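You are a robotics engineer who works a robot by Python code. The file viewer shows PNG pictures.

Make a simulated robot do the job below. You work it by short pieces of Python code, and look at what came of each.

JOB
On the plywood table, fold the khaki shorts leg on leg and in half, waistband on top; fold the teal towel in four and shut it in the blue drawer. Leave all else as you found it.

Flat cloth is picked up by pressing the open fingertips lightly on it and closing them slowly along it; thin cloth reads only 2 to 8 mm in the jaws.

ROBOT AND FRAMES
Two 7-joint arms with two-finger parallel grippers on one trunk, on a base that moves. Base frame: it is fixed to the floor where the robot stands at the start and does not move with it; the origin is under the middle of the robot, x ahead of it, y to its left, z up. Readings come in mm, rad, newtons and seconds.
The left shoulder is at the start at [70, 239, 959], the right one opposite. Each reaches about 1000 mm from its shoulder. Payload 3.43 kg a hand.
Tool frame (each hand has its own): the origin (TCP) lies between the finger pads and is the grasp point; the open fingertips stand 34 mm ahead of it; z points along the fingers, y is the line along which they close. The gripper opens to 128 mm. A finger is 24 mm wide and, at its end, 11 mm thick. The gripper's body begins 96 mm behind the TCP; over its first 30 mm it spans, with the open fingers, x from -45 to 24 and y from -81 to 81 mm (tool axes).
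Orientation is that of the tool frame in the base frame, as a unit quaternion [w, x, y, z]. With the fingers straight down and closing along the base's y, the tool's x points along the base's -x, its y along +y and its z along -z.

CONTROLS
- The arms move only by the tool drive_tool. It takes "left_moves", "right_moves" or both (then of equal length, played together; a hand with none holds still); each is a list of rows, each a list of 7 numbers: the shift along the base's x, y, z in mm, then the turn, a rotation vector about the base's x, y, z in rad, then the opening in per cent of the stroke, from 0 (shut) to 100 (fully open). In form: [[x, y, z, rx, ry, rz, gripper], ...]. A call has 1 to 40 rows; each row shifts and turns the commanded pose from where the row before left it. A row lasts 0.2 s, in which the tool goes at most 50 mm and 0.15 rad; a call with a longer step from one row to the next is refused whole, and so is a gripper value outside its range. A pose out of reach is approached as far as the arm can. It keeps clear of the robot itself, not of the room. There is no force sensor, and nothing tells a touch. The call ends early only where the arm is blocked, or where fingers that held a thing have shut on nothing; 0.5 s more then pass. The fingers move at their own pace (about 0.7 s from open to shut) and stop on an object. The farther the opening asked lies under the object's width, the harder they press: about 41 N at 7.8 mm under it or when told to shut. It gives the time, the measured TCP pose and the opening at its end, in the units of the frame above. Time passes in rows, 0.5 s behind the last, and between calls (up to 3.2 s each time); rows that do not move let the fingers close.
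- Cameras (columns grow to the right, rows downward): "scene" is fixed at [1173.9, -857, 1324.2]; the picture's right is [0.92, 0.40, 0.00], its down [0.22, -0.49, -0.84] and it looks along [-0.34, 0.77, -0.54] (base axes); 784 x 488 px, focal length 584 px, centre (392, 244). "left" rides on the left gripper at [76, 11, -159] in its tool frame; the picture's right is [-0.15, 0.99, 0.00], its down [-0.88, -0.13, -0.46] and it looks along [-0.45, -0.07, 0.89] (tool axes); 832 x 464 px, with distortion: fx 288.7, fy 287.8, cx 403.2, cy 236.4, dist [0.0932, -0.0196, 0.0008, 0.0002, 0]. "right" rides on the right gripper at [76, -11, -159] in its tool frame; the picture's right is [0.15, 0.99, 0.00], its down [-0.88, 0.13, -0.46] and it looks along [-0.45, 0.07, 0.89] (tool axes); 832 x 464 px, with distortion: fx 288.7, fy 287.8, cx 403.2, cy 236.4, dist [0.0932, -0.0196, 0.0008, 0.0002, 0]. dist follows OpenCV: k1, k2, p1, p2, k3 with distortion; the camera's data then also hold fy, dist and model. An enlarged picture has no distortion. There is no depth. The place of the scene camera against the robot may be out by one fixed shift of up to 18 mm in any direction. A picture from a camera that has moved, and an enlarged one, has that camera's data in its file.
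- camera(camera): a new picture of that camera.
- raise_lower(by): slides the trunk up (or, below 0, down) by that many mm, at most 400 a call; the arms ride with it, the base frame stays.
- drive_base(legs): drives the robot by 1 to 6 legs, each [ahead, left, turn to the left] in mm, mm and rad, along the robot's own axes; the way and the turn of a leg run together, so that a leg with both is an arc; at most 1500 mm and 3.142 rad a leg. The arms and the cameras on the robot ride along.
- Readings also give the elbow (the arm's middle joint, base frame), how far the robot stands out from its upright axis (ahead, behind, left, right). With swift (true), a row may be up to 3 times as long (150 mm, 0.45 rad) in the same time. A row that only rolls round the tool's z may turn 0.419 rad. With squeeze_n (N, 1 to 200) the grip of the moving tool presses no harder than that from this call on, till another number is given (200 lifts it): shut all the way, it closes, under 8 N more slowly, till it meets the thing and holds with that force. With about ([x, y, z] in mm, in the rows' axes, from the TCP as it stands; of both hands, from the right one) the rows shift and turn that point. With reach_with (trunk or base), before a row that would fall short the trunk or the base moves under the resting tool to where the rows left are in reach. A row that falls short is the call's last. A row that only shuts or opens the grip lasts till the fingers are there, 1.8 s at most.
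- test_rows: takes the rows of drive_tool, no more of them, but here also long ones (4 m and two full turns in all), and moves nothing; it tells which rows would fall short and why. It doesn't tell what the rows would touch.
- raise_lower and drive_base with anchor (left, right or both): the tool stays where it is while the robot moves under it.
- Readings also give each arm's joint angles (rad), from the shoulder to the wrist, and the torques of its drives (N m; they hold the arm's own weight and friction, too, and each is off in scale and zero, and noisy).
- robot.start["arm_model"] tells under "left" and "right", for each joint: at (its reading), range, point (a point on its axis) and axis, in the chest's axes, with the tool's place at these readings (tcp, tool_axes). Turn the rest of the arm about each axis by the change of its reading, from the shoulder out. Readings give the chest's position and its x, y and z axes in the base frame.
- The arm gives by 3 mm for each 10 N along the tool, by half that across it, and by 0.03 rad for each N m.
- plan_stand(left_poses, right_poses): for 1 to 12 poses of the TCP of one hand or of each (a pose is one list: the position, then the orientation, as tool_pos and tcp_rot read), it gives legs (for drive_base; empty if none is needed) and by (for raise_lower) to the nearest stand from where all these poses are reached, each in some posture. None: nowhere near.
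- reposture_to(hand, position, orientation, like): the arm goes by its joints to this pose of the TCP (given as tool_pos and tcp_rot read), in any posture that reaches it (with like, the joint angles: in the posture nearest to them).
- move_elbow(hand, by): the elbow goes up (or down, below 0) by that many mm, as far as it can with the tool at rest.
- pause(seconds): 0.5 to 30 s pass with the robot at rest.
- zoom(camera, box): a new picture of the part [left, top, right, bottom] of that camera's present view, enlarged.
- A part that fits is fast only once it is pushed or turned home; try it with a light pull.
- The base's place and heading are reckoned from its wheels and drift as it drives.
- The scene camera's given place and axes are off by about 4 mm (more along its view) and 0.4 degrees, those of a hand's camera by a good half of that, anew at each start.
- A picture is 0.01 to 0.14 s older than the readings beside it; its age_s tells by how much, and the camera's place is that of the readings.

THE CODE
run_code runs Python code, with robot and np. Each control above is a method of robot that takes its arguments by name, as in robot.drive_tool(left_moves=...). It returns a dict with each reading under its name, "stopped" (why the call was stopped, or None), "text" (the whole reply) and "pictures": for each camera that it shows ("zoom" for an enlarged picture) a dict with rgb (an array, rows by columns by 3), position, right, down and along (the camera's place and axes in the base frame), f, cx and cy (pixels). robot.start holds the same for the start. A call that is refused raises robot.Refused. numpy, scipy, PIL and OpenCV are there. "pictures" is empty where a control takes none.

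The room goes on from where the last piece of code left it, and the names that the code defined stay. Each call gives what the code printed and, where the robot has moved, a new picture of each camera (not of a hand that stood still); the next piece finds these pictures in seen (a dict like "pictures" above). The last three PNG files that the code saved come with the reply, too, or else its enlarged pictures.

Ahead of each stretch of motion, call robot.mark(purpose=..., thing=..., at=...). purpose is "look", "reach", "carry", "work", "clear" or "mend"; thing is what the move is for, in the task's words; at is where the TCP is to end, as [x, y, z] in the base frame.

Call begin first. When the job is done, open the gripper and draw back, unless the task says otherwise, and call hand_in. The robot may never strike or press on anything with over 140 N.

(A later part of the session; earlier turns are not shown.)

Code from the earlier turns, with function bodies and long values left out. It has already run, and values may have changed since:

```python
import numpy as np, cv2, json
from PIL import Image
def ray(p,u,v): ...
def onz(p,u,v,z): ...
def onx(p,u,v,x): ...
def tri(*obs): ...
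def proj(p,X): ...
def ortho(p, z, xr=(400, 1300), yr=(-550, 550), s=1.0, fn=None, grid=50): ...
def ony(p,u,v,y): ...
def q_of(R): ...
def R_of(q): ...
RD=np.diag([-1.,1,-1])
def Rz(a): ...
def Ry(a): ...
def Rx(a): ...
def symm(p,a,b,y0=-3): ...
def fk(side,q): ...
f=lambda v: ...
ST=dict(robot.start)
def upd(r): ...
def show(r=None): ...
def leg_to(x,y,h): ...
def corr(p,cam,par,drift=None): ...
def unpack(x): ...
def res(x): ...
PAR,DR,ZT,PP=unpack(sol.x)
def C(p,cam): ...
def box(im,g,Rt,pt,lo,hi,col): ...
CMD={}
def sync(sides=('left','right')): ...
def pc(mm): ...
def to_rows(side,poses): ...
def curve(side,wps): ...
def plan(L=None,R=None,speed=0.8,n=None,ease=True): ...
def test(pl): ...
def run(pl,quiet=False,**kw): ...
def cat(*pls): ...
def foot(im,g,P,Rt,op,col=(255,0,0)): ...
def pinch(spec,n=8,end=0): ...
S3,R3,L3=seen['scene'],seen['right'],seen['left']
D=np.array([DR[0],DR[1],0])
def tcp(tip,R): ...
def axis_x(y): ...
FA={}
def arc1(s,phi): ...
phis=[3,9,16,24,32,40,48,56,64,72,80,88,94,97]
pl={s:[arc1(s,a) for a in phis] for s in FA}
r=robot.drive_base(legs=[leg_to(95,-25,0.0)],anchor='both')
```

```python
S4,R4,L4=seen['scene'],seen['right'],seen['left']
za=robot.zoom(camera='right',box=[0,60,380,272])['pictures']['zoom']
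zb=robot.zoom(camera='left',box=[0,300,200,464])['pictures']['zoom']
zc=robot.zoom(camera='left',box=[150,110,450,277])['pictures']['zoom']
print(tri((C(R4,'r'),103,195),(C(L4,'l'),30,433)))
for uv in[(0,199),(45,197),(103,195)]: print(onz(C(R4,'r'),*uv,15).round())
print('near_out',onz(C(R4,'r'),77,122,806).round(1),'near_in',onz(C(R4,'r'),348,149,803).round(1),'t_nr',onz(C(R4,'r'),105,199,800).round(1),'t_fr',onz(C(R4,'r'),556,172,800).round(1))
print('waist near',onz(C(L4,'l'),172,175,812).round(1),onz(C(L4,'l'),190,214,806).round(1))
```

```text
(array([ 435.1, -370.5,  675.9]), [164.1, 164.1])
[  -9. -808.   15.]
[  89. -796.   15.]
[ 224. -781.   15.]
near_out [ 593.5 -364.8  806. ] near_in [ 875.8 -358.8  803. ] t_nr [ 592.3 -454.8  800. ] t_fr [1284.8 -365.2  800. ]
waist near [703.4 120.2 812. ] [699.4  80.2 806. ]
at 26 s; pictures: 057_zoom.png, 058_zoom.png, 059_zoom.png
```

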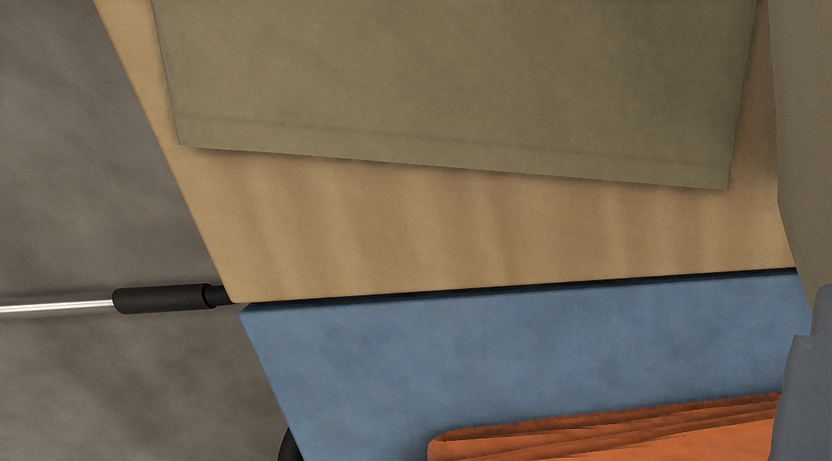

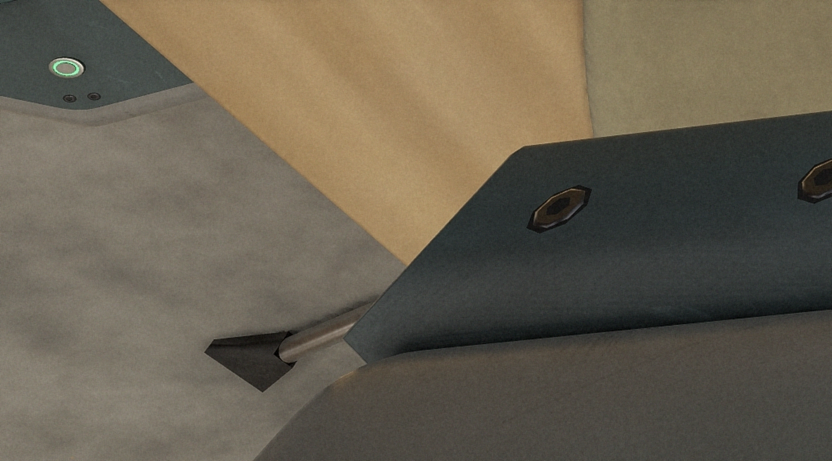

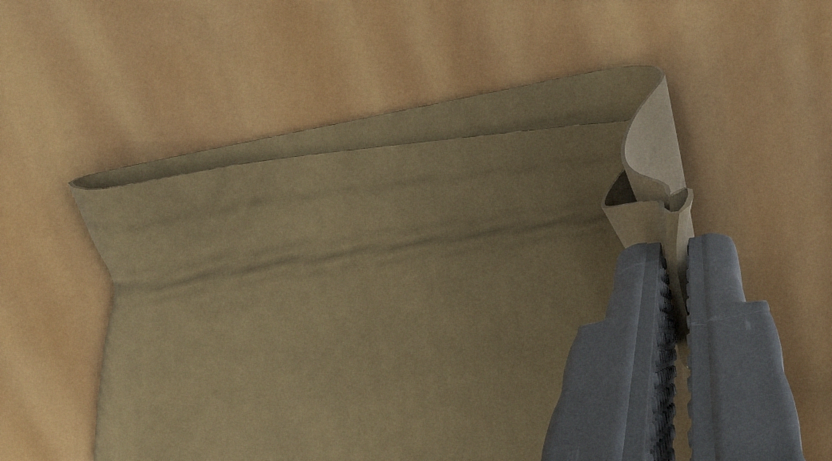

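```python
def arc1b(s,phi):
    P,R,g=arc1(s,phi);f=(phi-97)/83
    off0=np.array(ST[s+'_tool_pos'])-arc1(s,97)[0];off1=np.array({'left':[-2,0,0],'right':[-6,-5,0]}[s])
    return P+off0*(1-f)+off1*f,R,g
phis=[101,108,116,124,132,140,148,156,163,169,174,178,180]
pl={s:[arc1b(s,a) for a in phis] for s in FA}
t=test(pl)
if 'every row' in t['text']:
    r=run(pl)
    zs=robot.zoom(camera='scene',box=[130,140,470,352])
```

```text
13 rows: every row is in reach
left at [726.4, 94.9, 843.9] err [-0.2 -0.5  1.5] [ 0.002  0.005 -0.001] open 5.4 q [1.805, 0.538, -2.016, 2.037, 1.049, -1.187, 0.126] tq [22.22, -1.51, 8.46, -1.29, -0.3, 0.18, 0.32]
right at [621.0, -345.4, 843.3] err [-0.6 -0.3  0.9] [ 0.003 -0.     0.004] open 2.6 q [1.909, 1.101, -2.159, 2.386, -2.224, 1.147, -0.103] tq [13.32, -2.94, 6.67, -0.7, 0.02, -0.14, -0.02]
at 30 s; pictures: scene, right, left, 062_zoom.png
```

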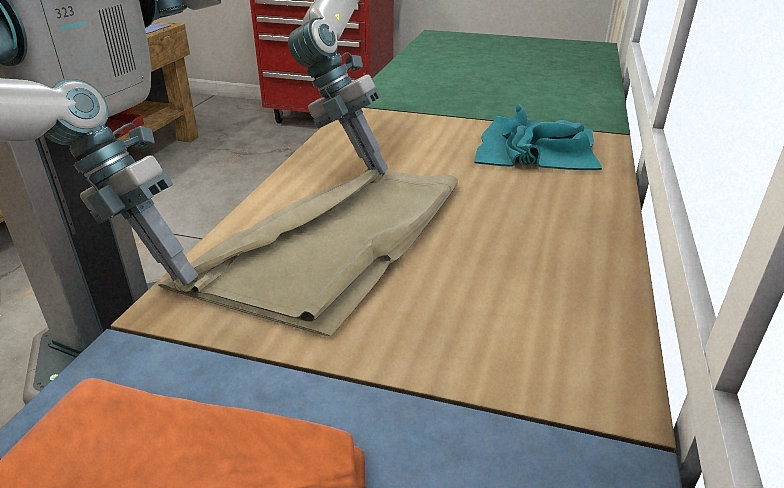

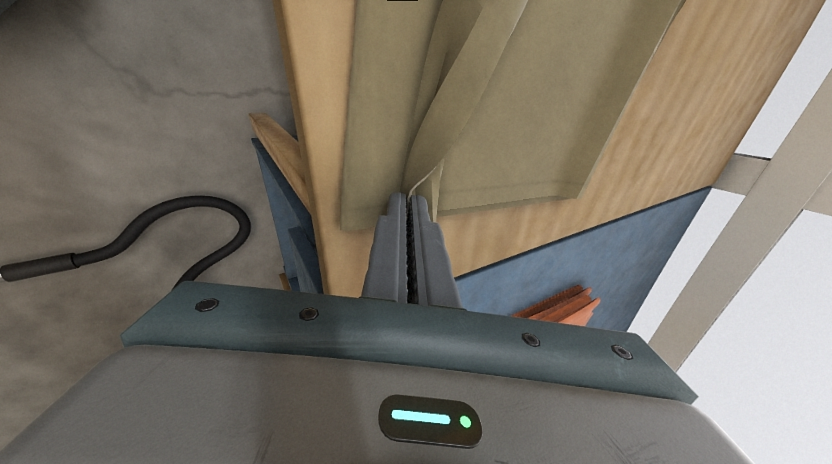

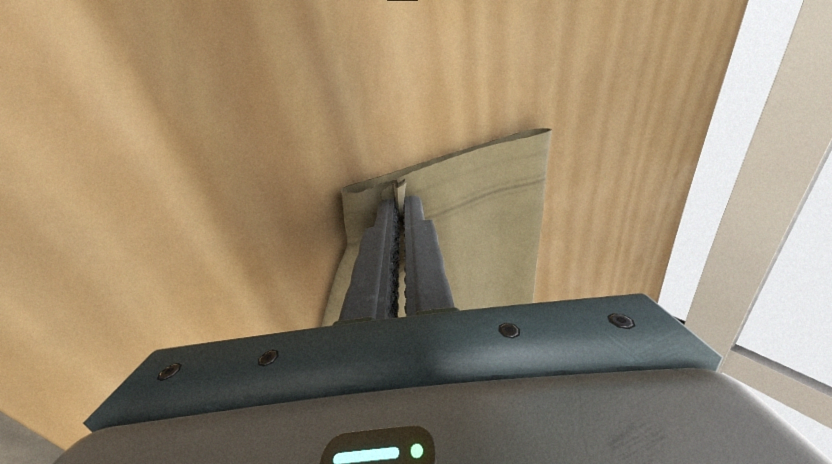

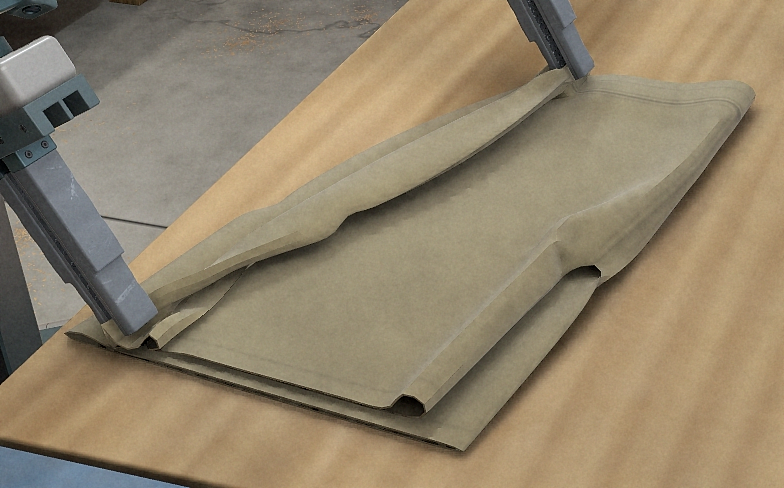

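```python
S5,R5,L5=seen['scene'],seen['right'],seen['left']
za=robot.zoom(camera='scene',box=[270,240,420,340])['pictures']['zoom']
zb=robot.zoom(camera='scene',box=[150,235,280,315])['pictures']['zoom']
zc=robot.zoom(camera='right',box=[300,0,720,240])['pictures']['zoom']
print('top inner corner',tri((C(za,'s'),0,0),(C(R5,'r'),577,197)))
print(onz(C(R5,'r'),577,197,808).round(1),onz(C(R5,'r'),341,229,806).round(1))
```

```text
top inner corner (array([ 746.1, -310.1,  881.6]), [16.6, 16.6])
[ 868.3 -355.5  808. ] [ 593.5 -360.8  806. ]
at 30 s; pictures: 064_zoom.png, 065_zoom.png, 066_zoom.png
```

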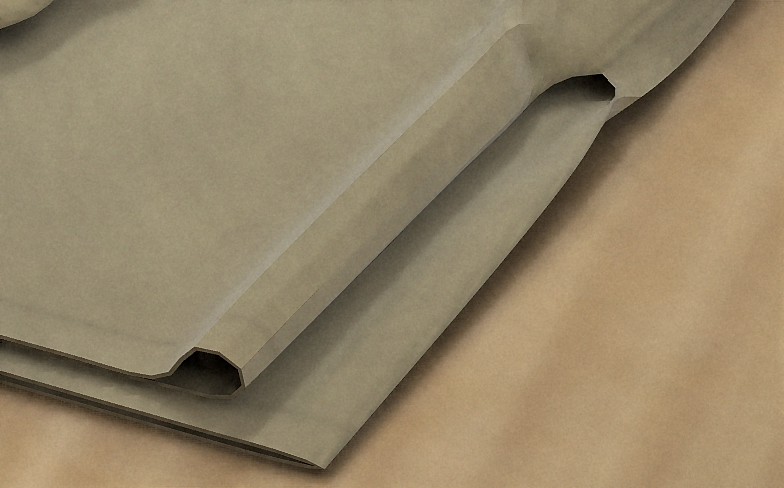

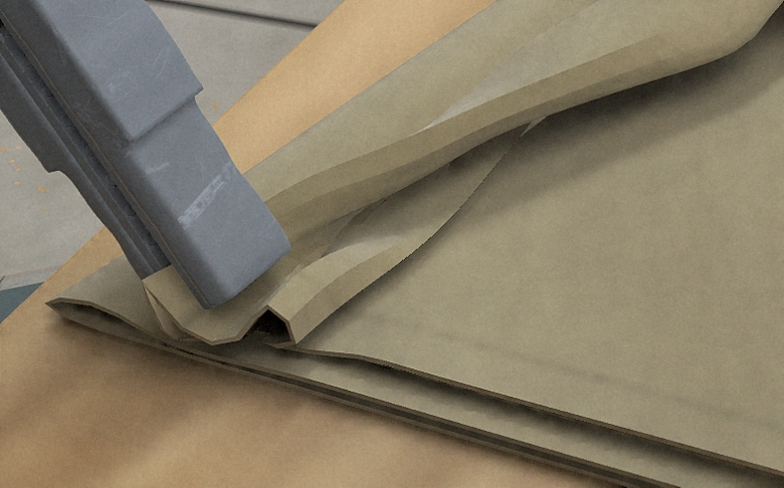

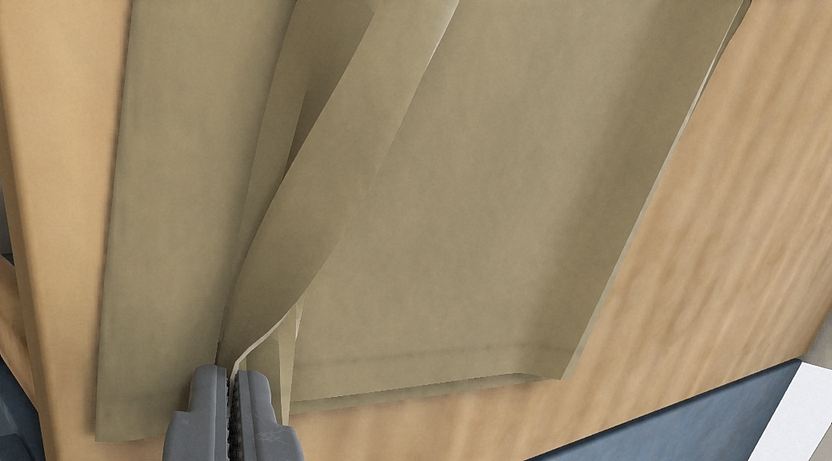

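```python
def tip_of(s):
    p,R,g=CMD[s];return p+34*R[:,2]
out={}
for s,dx,yaw,zz in(('left',-2,-88,818),('right',-15,-91,814)):
    t0=tip_of(s);t1=t0+[dx,0,0];rows=[(tcp(t0+[dx/2,0,1],CMD[s][1]),CMD[s][1],0),(tcp(t1,CMD[s][1]),CMD[s][1],0)]
    for k,(tilt,op) in enumerate([(24,12),(16,26),(8,42),(2,56),(0,60)]):
        R=Ry(-tilt)@Rz(yaw)@RD
        tp=t1+[-(op/2)*0.8*np.cos(np.radians(tilt)),0,0];tp[2]=max(zz,808+(op/2+11)*np.sin(np.radians(tilt)))
        rows.append((tcp(tp,R),R,pc(op)))
    out[s]=rows
t=test(out)
if 'every row' in t['text']:
    r=run(out)
    zs=robot.zoom(camera='scene',box=[130,140,470,352])
```

```text
7 rows: every row is in reach
left at [717.6, 96.0, 851.9] err [ 0.   0.6 -0.1] [-0.     0.003 -0.001] open 59.8 q [1.792, 0.48, -1.925, 1.67, 1.747, -1.304, -0.403] tq [26.16, -1.92, 10.22, -1.34, -0.01, 0.18, 0.1]
right at [599.7, -345.0, 847.5] err [ 0.1  0.1 -0.5] [ 0.001 -0.004  0.   ] open 59.8 q [1.988, 0.967, -2.155, 2.105, -1.491, 1.248, -0.499] tq [15.78, -4.36, 8.51, -1.7, 0.13, -0.25, -0.01]
at 32 s; pictures: scene, right, left, 069_zoom.png
```

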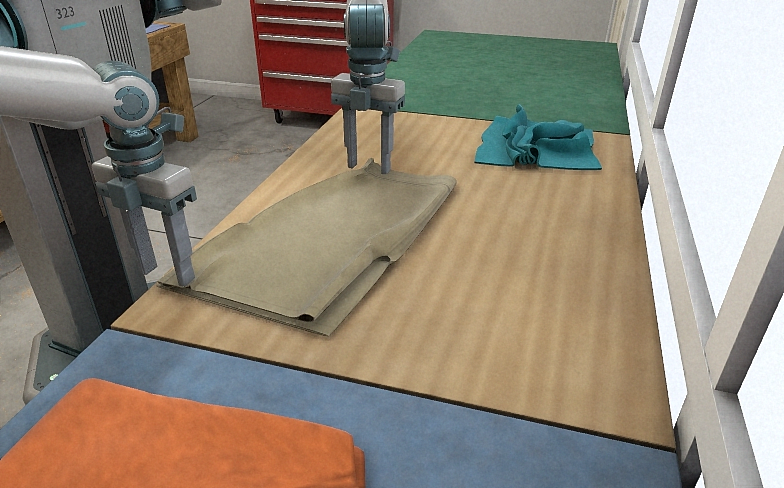

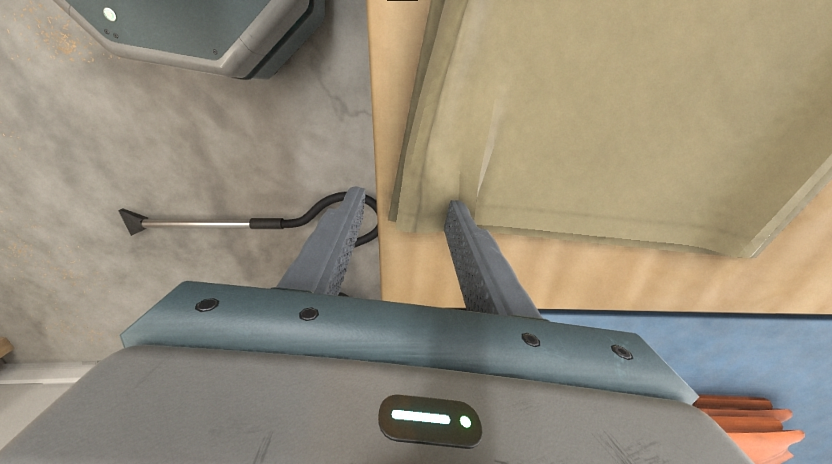

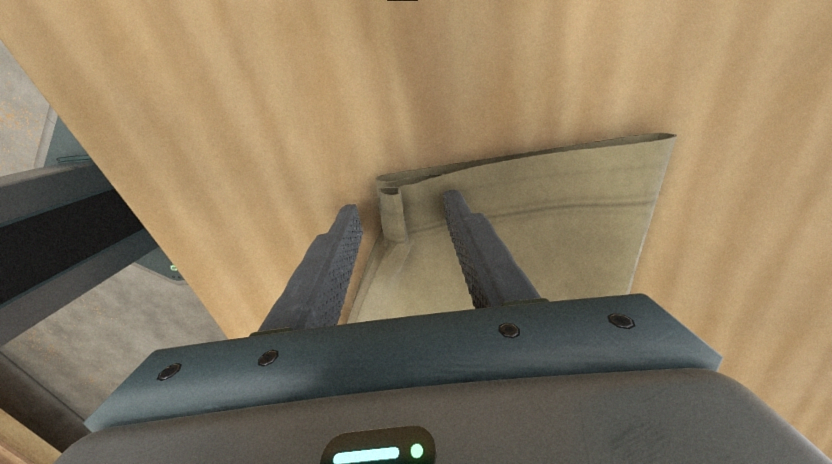

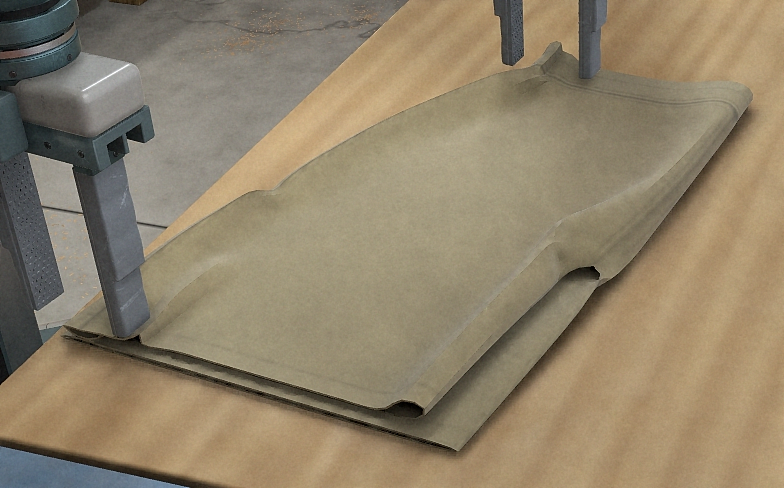

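```python
S6,R6,L6=seen['scene'],seen['right'],seen['left']
za=robot.zoom(camera='scene',box=[330,135,470,222])['pictures']['zoom']
zb=robot.zoom(camera='left',box=[330,150,500,270])['pictures']['zoom']
zc=robot.zoom(camera='left',box=[440,100,720,260])['pictures']['zoom']
```

```text
at 32 s; pictures: 071_zoom.png, 072_zoom.png, 073_zoom.png
```

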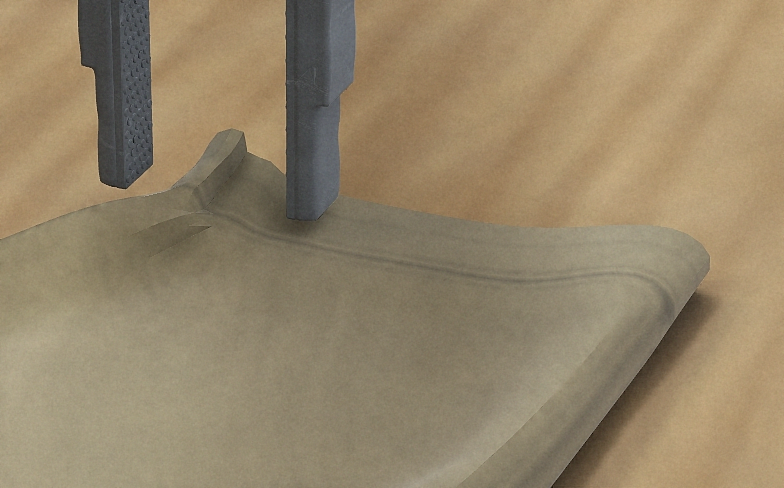

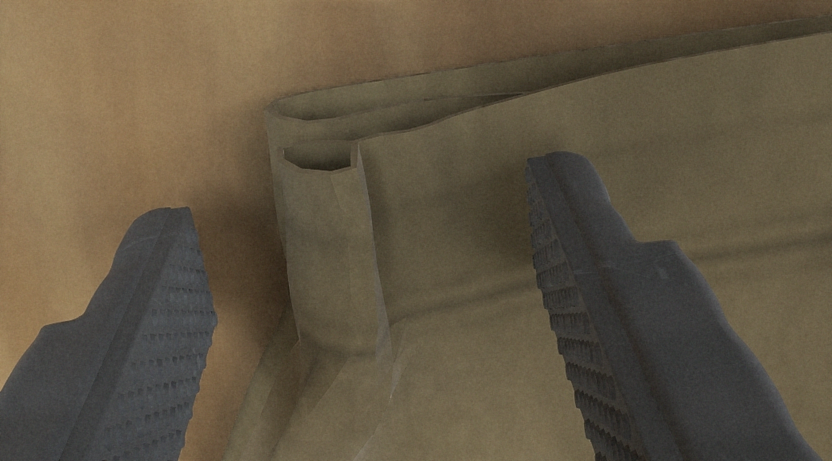

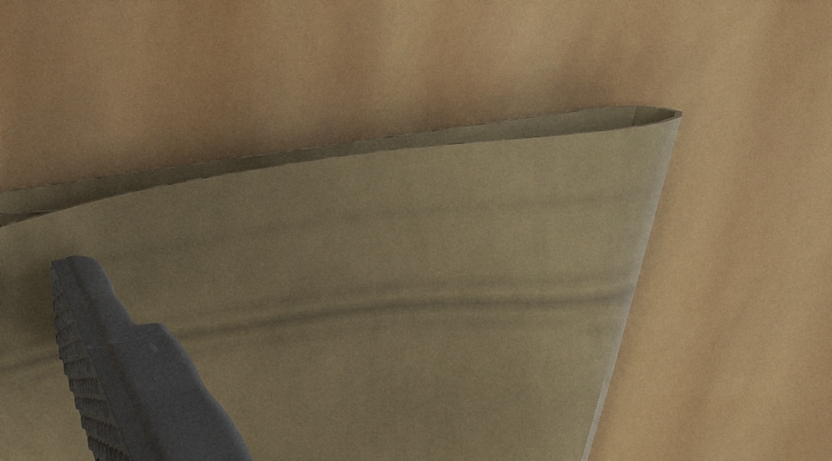

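```python
gl=C(zc,'l');gb=C(zb,'l')
print('fold corner',onz(gl,681,113,815).round(1),'bottom edge',onz(gl,200,168,802).round(1),onz(gl,400,137,802).round(1),'top edge',onz(gl,200,180,810).round(1),onz(gl,400,149,812).round(1))
print('near corner',onz(gb,267,105,810).round(1),'curl',onz(gb,320,170,830).round(1))
print('hem low',onz(C(R6,'r'),389,219,806).round(1),onz(C(R6,'r'),752,257,803).round(1),'top',onz(C(R6,'r'),400,231,812).round(1),onz(C(R6,'r'),744,257,812).round(1))
pL=CMD['left'][0];pR=CMD['right'][0];RLc=CMD['left'][1];RRc=CMD['right'][1]
a=plan(L=[(pL+[-48,4,1],RLc,pc(60))],R=[(pR+[0,0,60],RRc,pc(62))],n=4)
sv=dict(CMD)
for s in a: CMD[s]=a[s][-1]
RW=Rz(2)@Rx(-3)@RD
print(RW[:,2])
b=plan(L=[(pL+[-52,30,60],RLc,pc(60)),([760,380,970],RLc,pc(60))],R=[([680,-200,950],Rz(-55)@RD,pc(66)),([790,92,880],RW,pc(68))])
CMD.update(sv)
pl=cat(a,b);t=test(pl)
```

```text
fold corner [888.9 125.1 815. ] bottom edge [787.  121.7 802. ] [834.4 123.7 802. ] top edge [784.8 120.9 810. ] [829.6 123.4 812. ]
near corner [702.3 120.5 810. ] curl [712.  113.8 830. ]
hem low [ 589.2 -359.   806. ] [ 870.8 -357.5  803. ] top [ 598.5 -365.2  812. ] [ 853.1 -354.3  812. ]
[ 0.0018 -0.0523 -0.9986]
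19 rows: every row is in reach
at 32 s; pictures: scene
```

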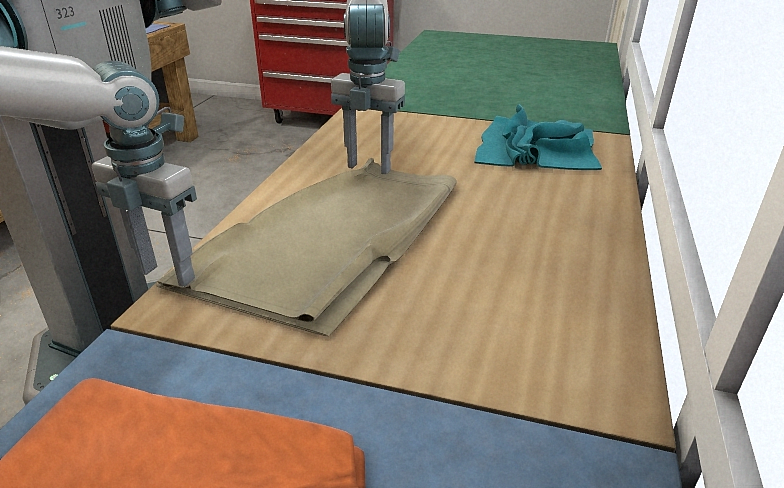

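```python
robot.mark(purpose='work',thing='khaki shorts',at=[float(v) for v in a['left'][-1][0]])
r=run(a)
za=robot.zoom(camera='scene',box=[330,135,470,222])['pictures']['zoom']
zb=robot.zoom(camera='left',box=[390,140,600,270])['pictures']['zoom']
```

```text
left at [670.0, 99.3, 852.6] err [ 0.4 -0.1 -0.4] [-0.     0.003 -0.001] open 59.8 q [1.827, 0.527, -1.95, 1.848, 1.721, -1.274, -0.279] tq [24.99, -1.48, 10.45, -1.52, 0.26, -0.02, 0.14]
right at [599.7, -345.2, 907.8] err [ 0.1 -0.1 -0.2] [ 0.004 -0.001  0.   ] open 62.7 q [2.093, 0.974, -2.114, 2.096, -1.374, 1.34, -0.536] tq [16.78, -5.14, 8.98, -2.3, 0.23, -0.12, -0.04]
at 34 s; pictures: scene, right, left, 077_zoom.png, 078_zoom.png
```

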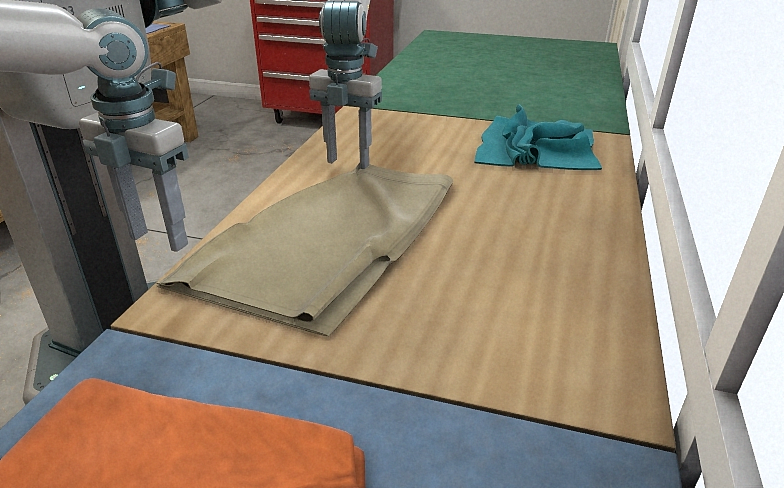

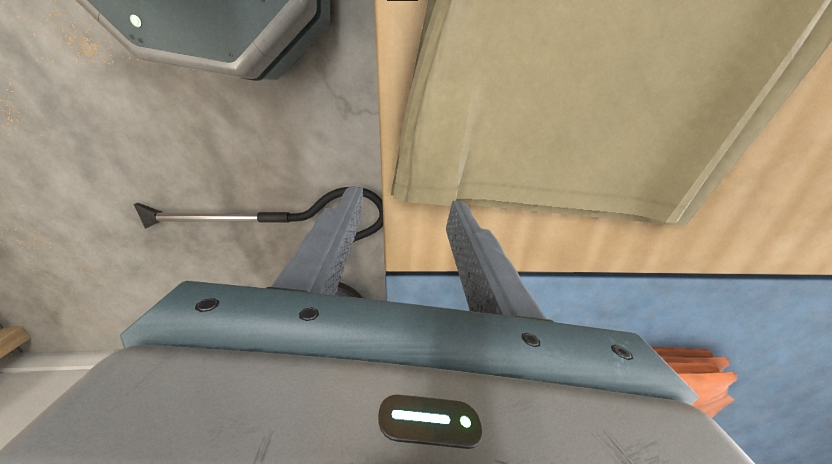

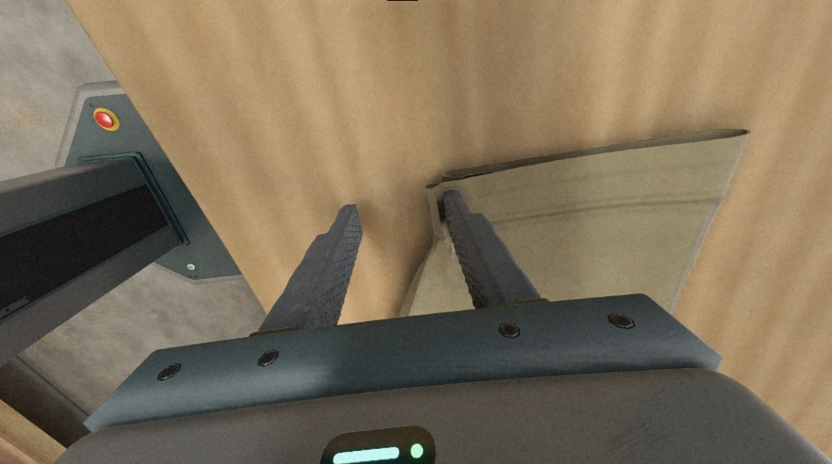

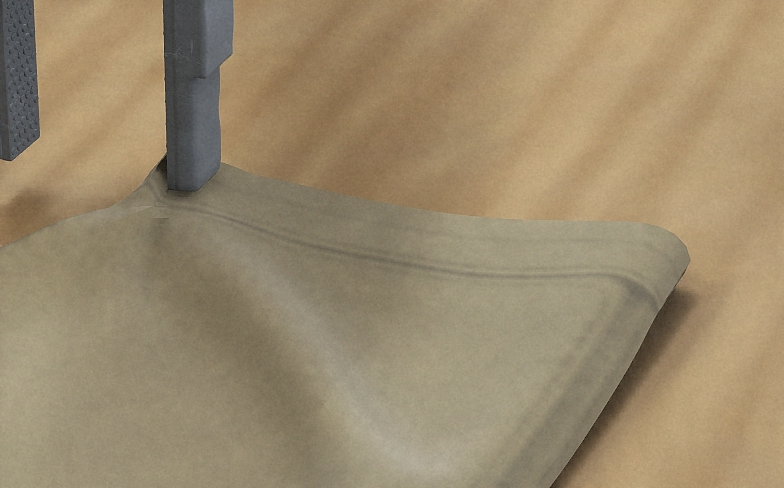

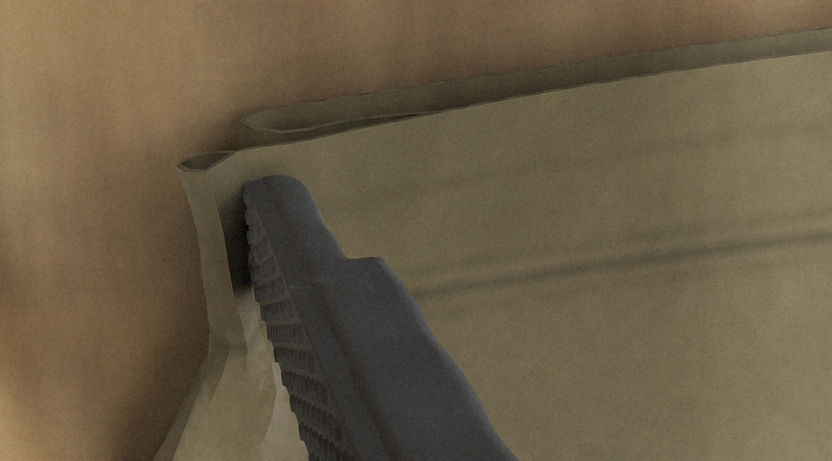

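```python
pL=CMD['left'][0]
b=plan(L=[(pL+[3,10,60],RLc,pc(60)),([760,380,970],RLc,pc(60))],R=[([650,-270,940],Rz(-68)@RD,pc(66)),([785,93,885],RW,pc(68))])
robot.mark(purpose='reach',thing='khaki shorts',at=[785,93,838])
r=run(b)
S7,R7,L7=[robot.camera(camera=c)['pictures'][c] for c in('scene','right','left')]
za=robot.zoom(camera='scene',box=[300,135,500,260])['pictures']['zoom']
zb=robot.zoom(camera='right',box=[250,100,560,272])['pictures']['zoom']
im=zb['rgb'].copy();foot(im,C(zb,'r'),[785,95,837],RW,68);Image.fromarray(im).save('zr.png');Image.fromarray(za['rgb']).save('zs.png')
```

```text
left at [760.5, 380.8, 969.7] err [ 0.5  0.8 -0.3] [-0.006 -0.    -0.001] open 59.8 q [1.951, 0.862, -1.904, 1.403, 1.819, -1.569, -1.035] tq [24.18, -6.34, 10.22, -2.03, 0.03, 0.18, 0.12]
right at [785.7, 93.8, 884.8] err [ 0.7  0.8 -0.2] [0.    0.003 0.003] open 65.8 q [1.721, -0.188, -1.833, 0.838, -1.295, 1.497, -2.189] tq [26.13, 1.82, 6.44, -3.21, 0.16, -0.19, -0.02]
at 38 s; pictures: scene, right, left, zr.png, zs.png
```

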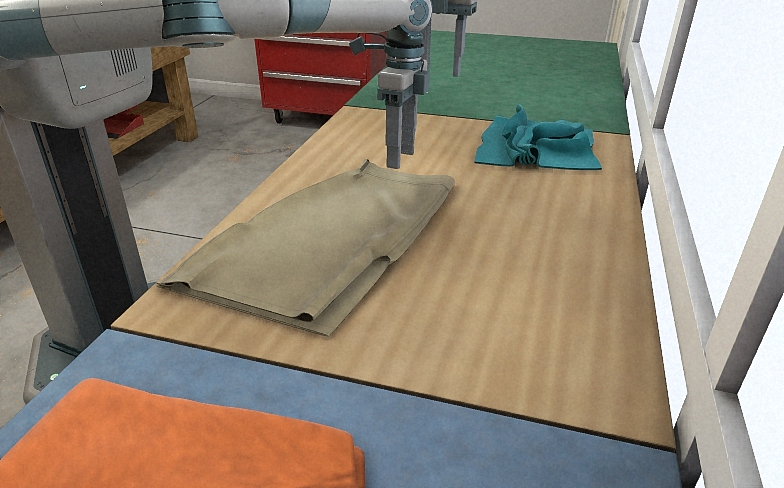

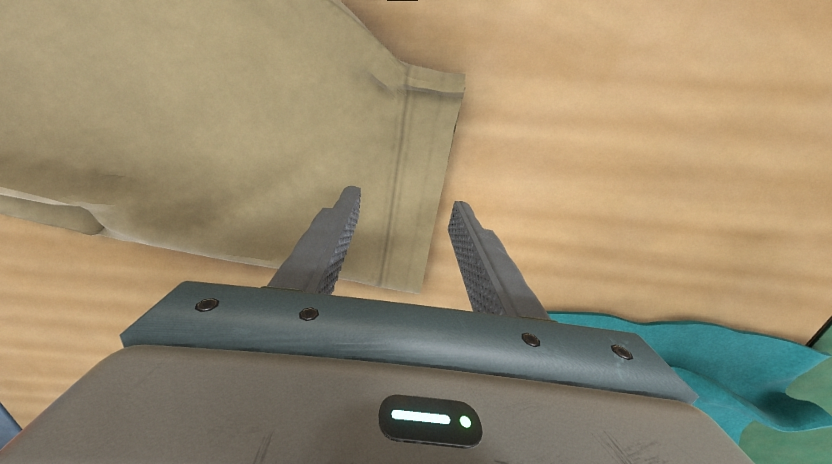

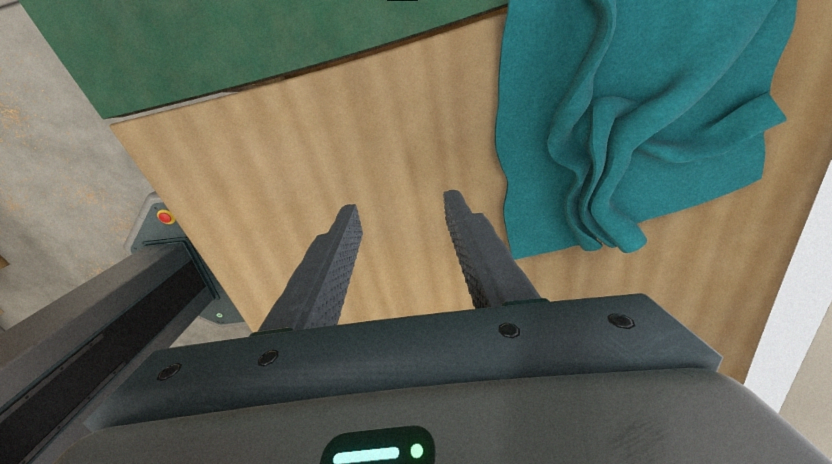

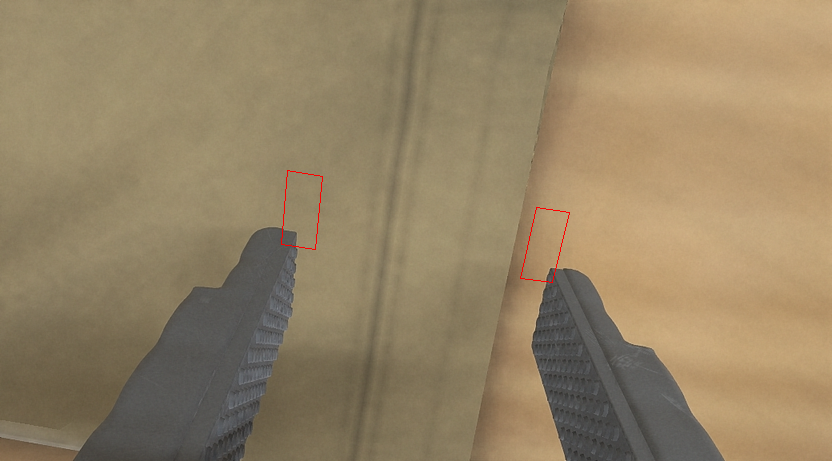

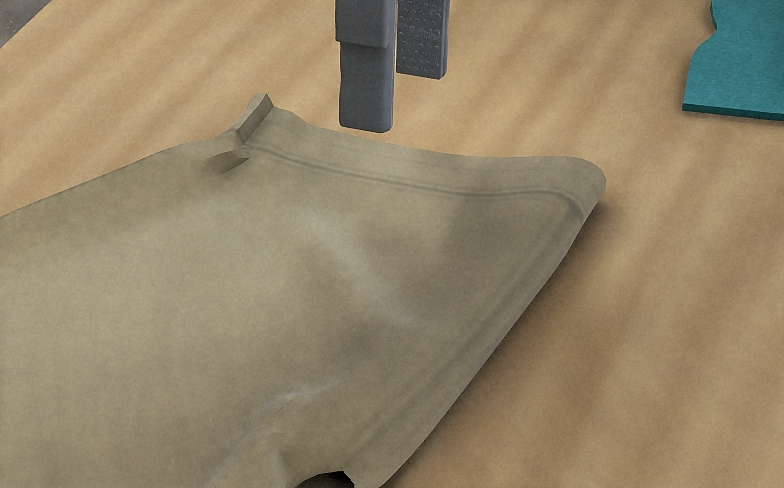

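```python
pl=plan(R=[([790,100,835],RW,pc(66))],n=3)
r=run(pl)
za=robot.zoom(camera='scene',box=[350,140,460,208])['pictures']['zoom']
zb=robot.zoom(camera='right',box=[280,120,540,264])['pictures']['zoom']
```

```text
right at [789.9, 99.8, 837.8] err [-0.1 -0.2  2.8] [-0.004  0.001  0.001] open 65.9 q [1.646, -0.225, -1.861, 0.77, -1.332, 1.457, -2.215] tq [22.31, 0.84, 4.42, -2.34, 0.26, -0.54, -0.05]
at 39 s; pictures: scene, right, 088_zoom.png, 089_zoom.png
```

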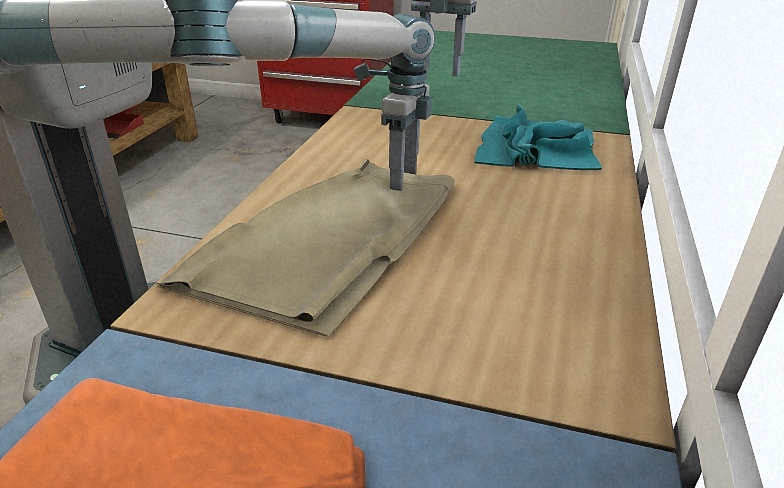

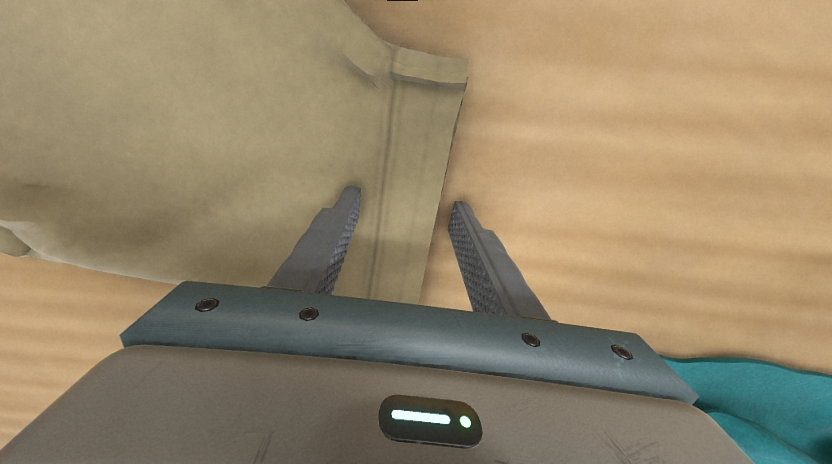

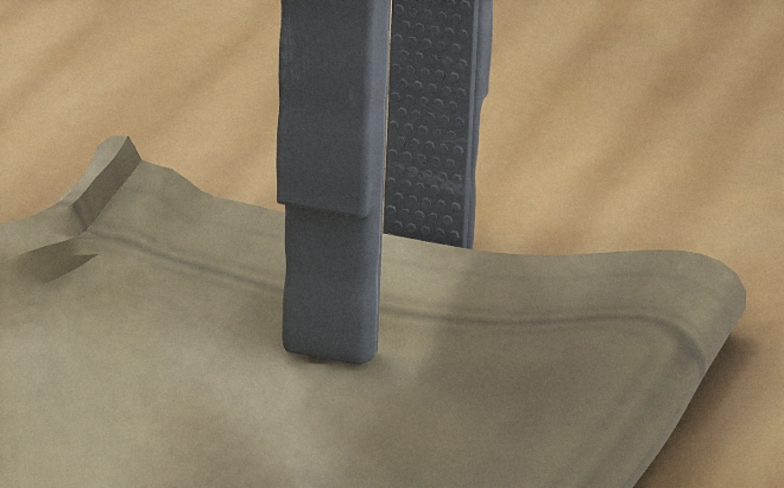

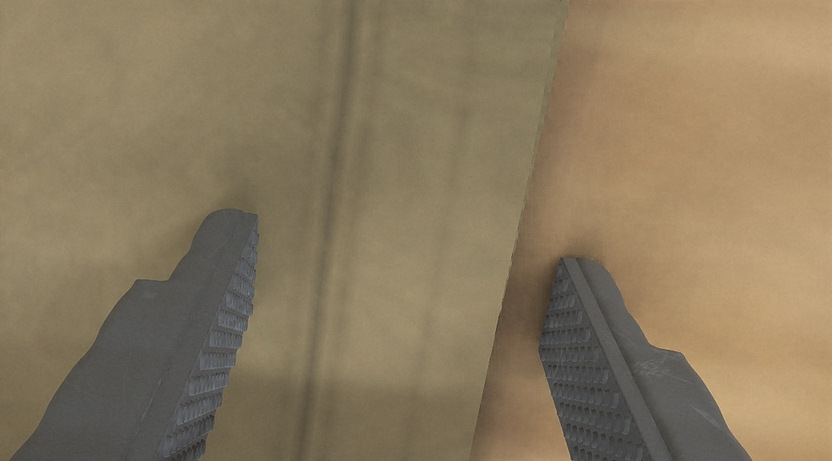

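```python
def plow(side,sg,ws,tilts,Rfun,dz=0.5,wend=8):
    """keeps the inner fingertip (tool y side sg) in place while closing"""
    p,R,g=CMD[side];w0=g*1.28
    F=p+34*R[:,2]+sg*w0/2*R[:,1]+[0,0,dz];rows=[]
    for w,t in zip(ws,tilts):
        RR=Rfun(t);wg=max(w,wend)
        rows.append((F-34*RR[:,2]-sg*wg/2*RR[:,1],RR,pc(w)))
    return rows
ws=[60,53,46,39,32,25,18,12,0,0,0];tl=[3.6,4.1,4.7,5.4,6.3,7.5,9,9.5,9.5,9.5,9.5]
pl={'right':plow('right',-1,ws,tl,lambda t:Rz(2)@Rx(-t)@RD,wend=11)}
t=test(pl)
robot.mark(purpose='work',thing='khaki shorts',at=[float(v) for v in pl['right'][-1][0]])
if 'every row' in t['text']:
    r=run(pl)
    za=robot.zoom(camera='scene',box=[340,140,470,220])['pictures']['zoom']
    zb=robot.zoom(camera='right',box=[280,30,540,264])['pictures']['zoom']
```

```text
11 rows: every row is in reach
right at [791.4, 77.8, 838.8] err [0.6 1.5 2.9] [0.004 0.003 0.003] open 9.6 q [1.656, -0.239, -1.901, 0.752, -1.353, 1.524, -2.222] tq [21.74, 2.41, 3.12, -3.55, -0.13, 0.0, -0.04]
at 42 s; pictures: scene, right, 093_zoom.png, 094_zoom.png
```

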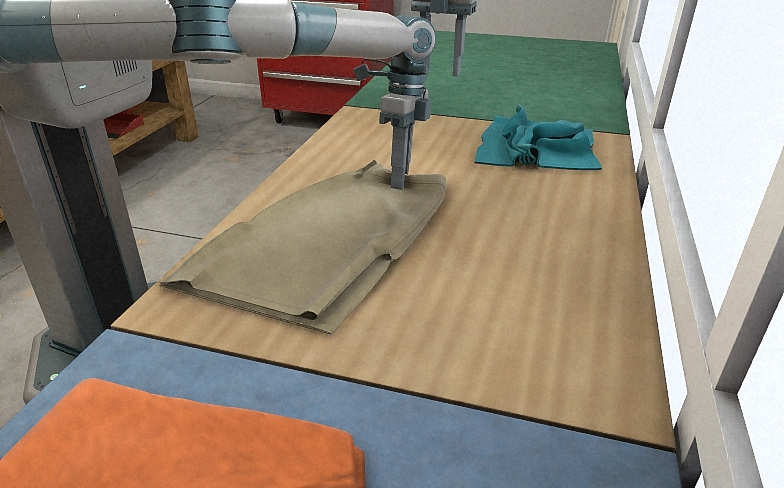

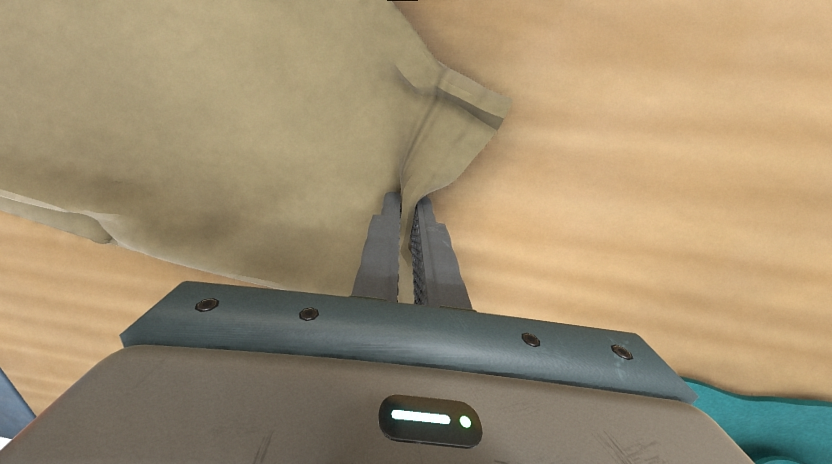

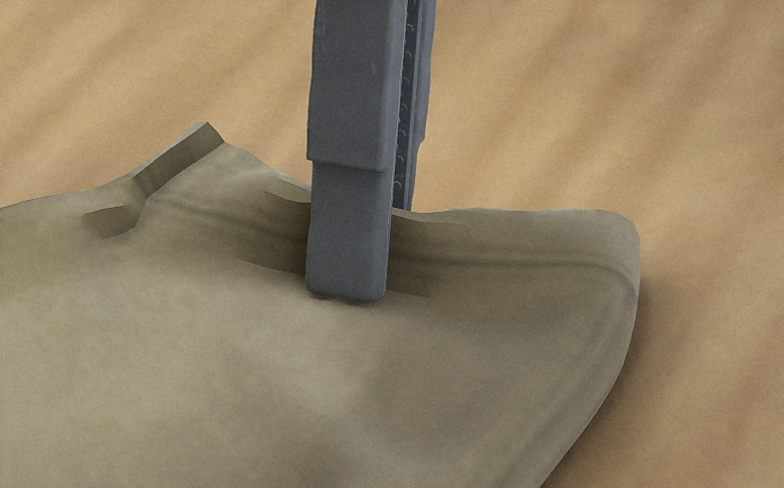

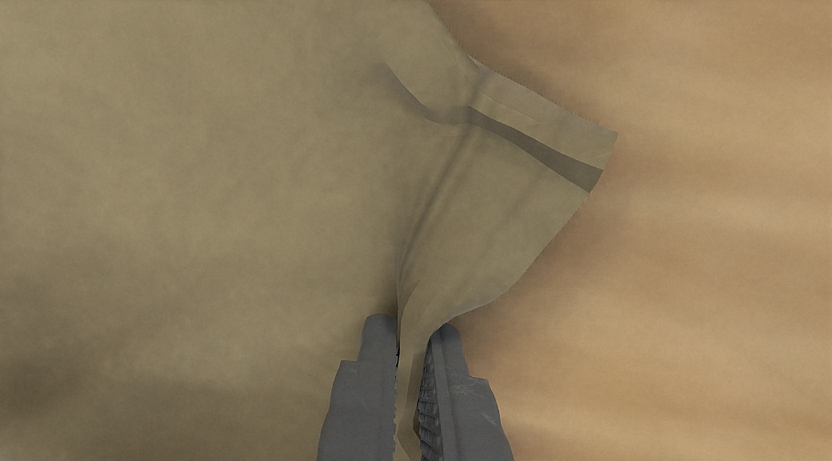

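```python
t0=np.array(ST['right_tool_pos'])+34*CMD['right'][1][:,2];print(t0)
yend=-310;yc=(t0[1]+yend)/2;r0=(t0[1]-yend)/2
def arc2(phi):
    a=np.radians(phi);f=(1-np.cos(a))/2;r=r0*(1-0.07*np.sin(a))
    tip=np.array([t0[0]+12*f,yc+r*np.cos(a),t0[2]+r*np.sin(a)+18*f])
    R=Rz(2)@Rx(-9.5+59.5*min(1,phi/165))@RD
    return tcp(tip,R),R,0.
ph=[4,12,22,33,44,55,66,77,88,99,110,121,132,143,153,162,170,176,180]
t=test({'right':[arc2(a) for a in ph]})
```

```text
[791.5958  72.1918 805.2663]
19 rows: every row is in reach
at 42 s; pictures: scene
```

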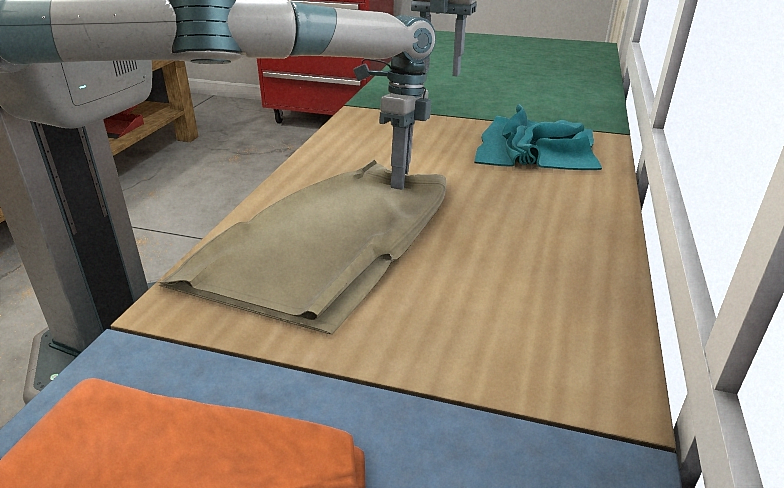

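```python
robot.mark(purpose='work',thing='khaki shorts',at=[float(v) for v in arc2(180)[0]])
r=run({'right':[arc2(a) for a in [4,12,22,33,44,55,66,77,88,99,110,119,124]]})
za=robot.zoom(camera='scene',box=[130,120,490,350])['pictures']['zoom']
```

```text
right at [801.4, -239.1, 996.4] err [-0.2  0.1  0.1] [-0.003  0.006  0.005] open 9.8 q [1.696, 0.703, -1.532, 1.253, -0.984, 1.41, -2.632] tq [24.23, -0.87, 9.87, -1.43, 0.76, -0.43, -0.02]
at 46 s; pictures: scene, right, 099_zoom.png
```

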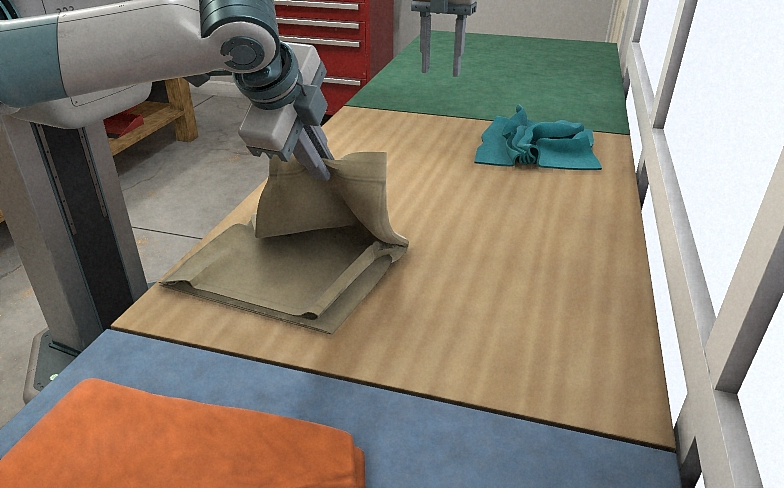

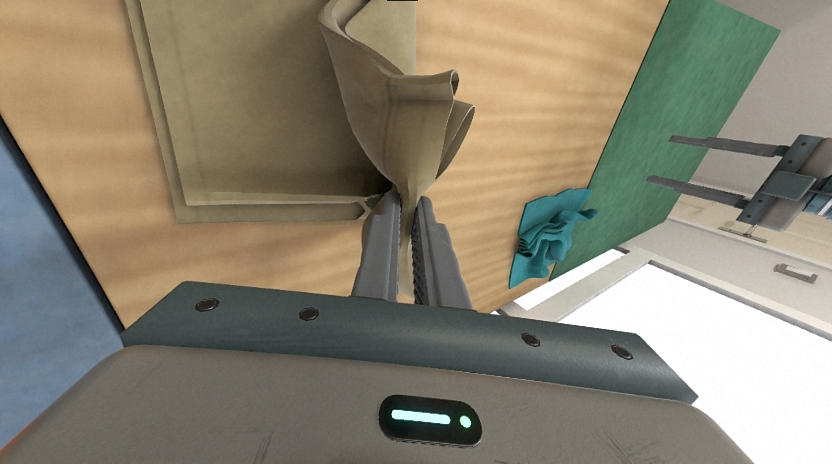

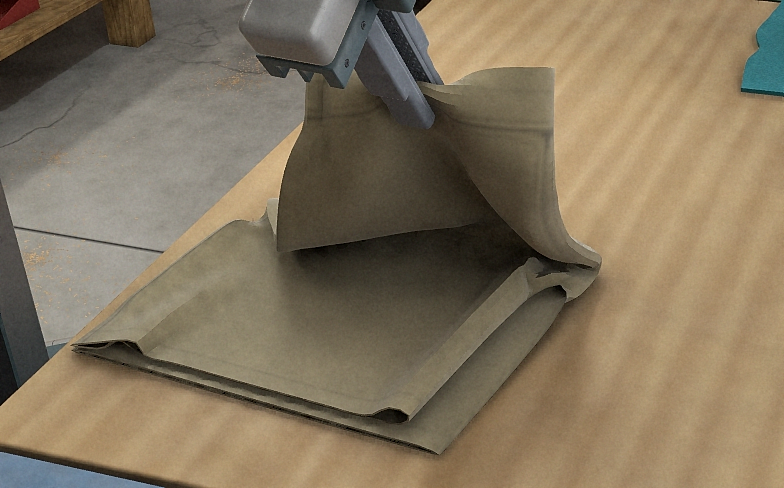

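```python
r=run({'right':[arc2(a) for a in [129,137,146,155,163,169,172]]})
za=robot.zoom(camera='scene',box=[130,150,450,350])['pictures']['zoom']
```

```text
right at [804.3, -332.7, 871.0] err [-0.1 -0.4 -0.4] [-0.001 -0.001  0.004] open 9.9 q [1.292, 0.791, -1.21, 1.045, -0.962, 1.461, -3.004] tq [22.94, 3.88, 7.93, 0.83, 0.94, -0.3, -0.02]
at 48 s; pictures: scene, right, 102_zoom.png
```

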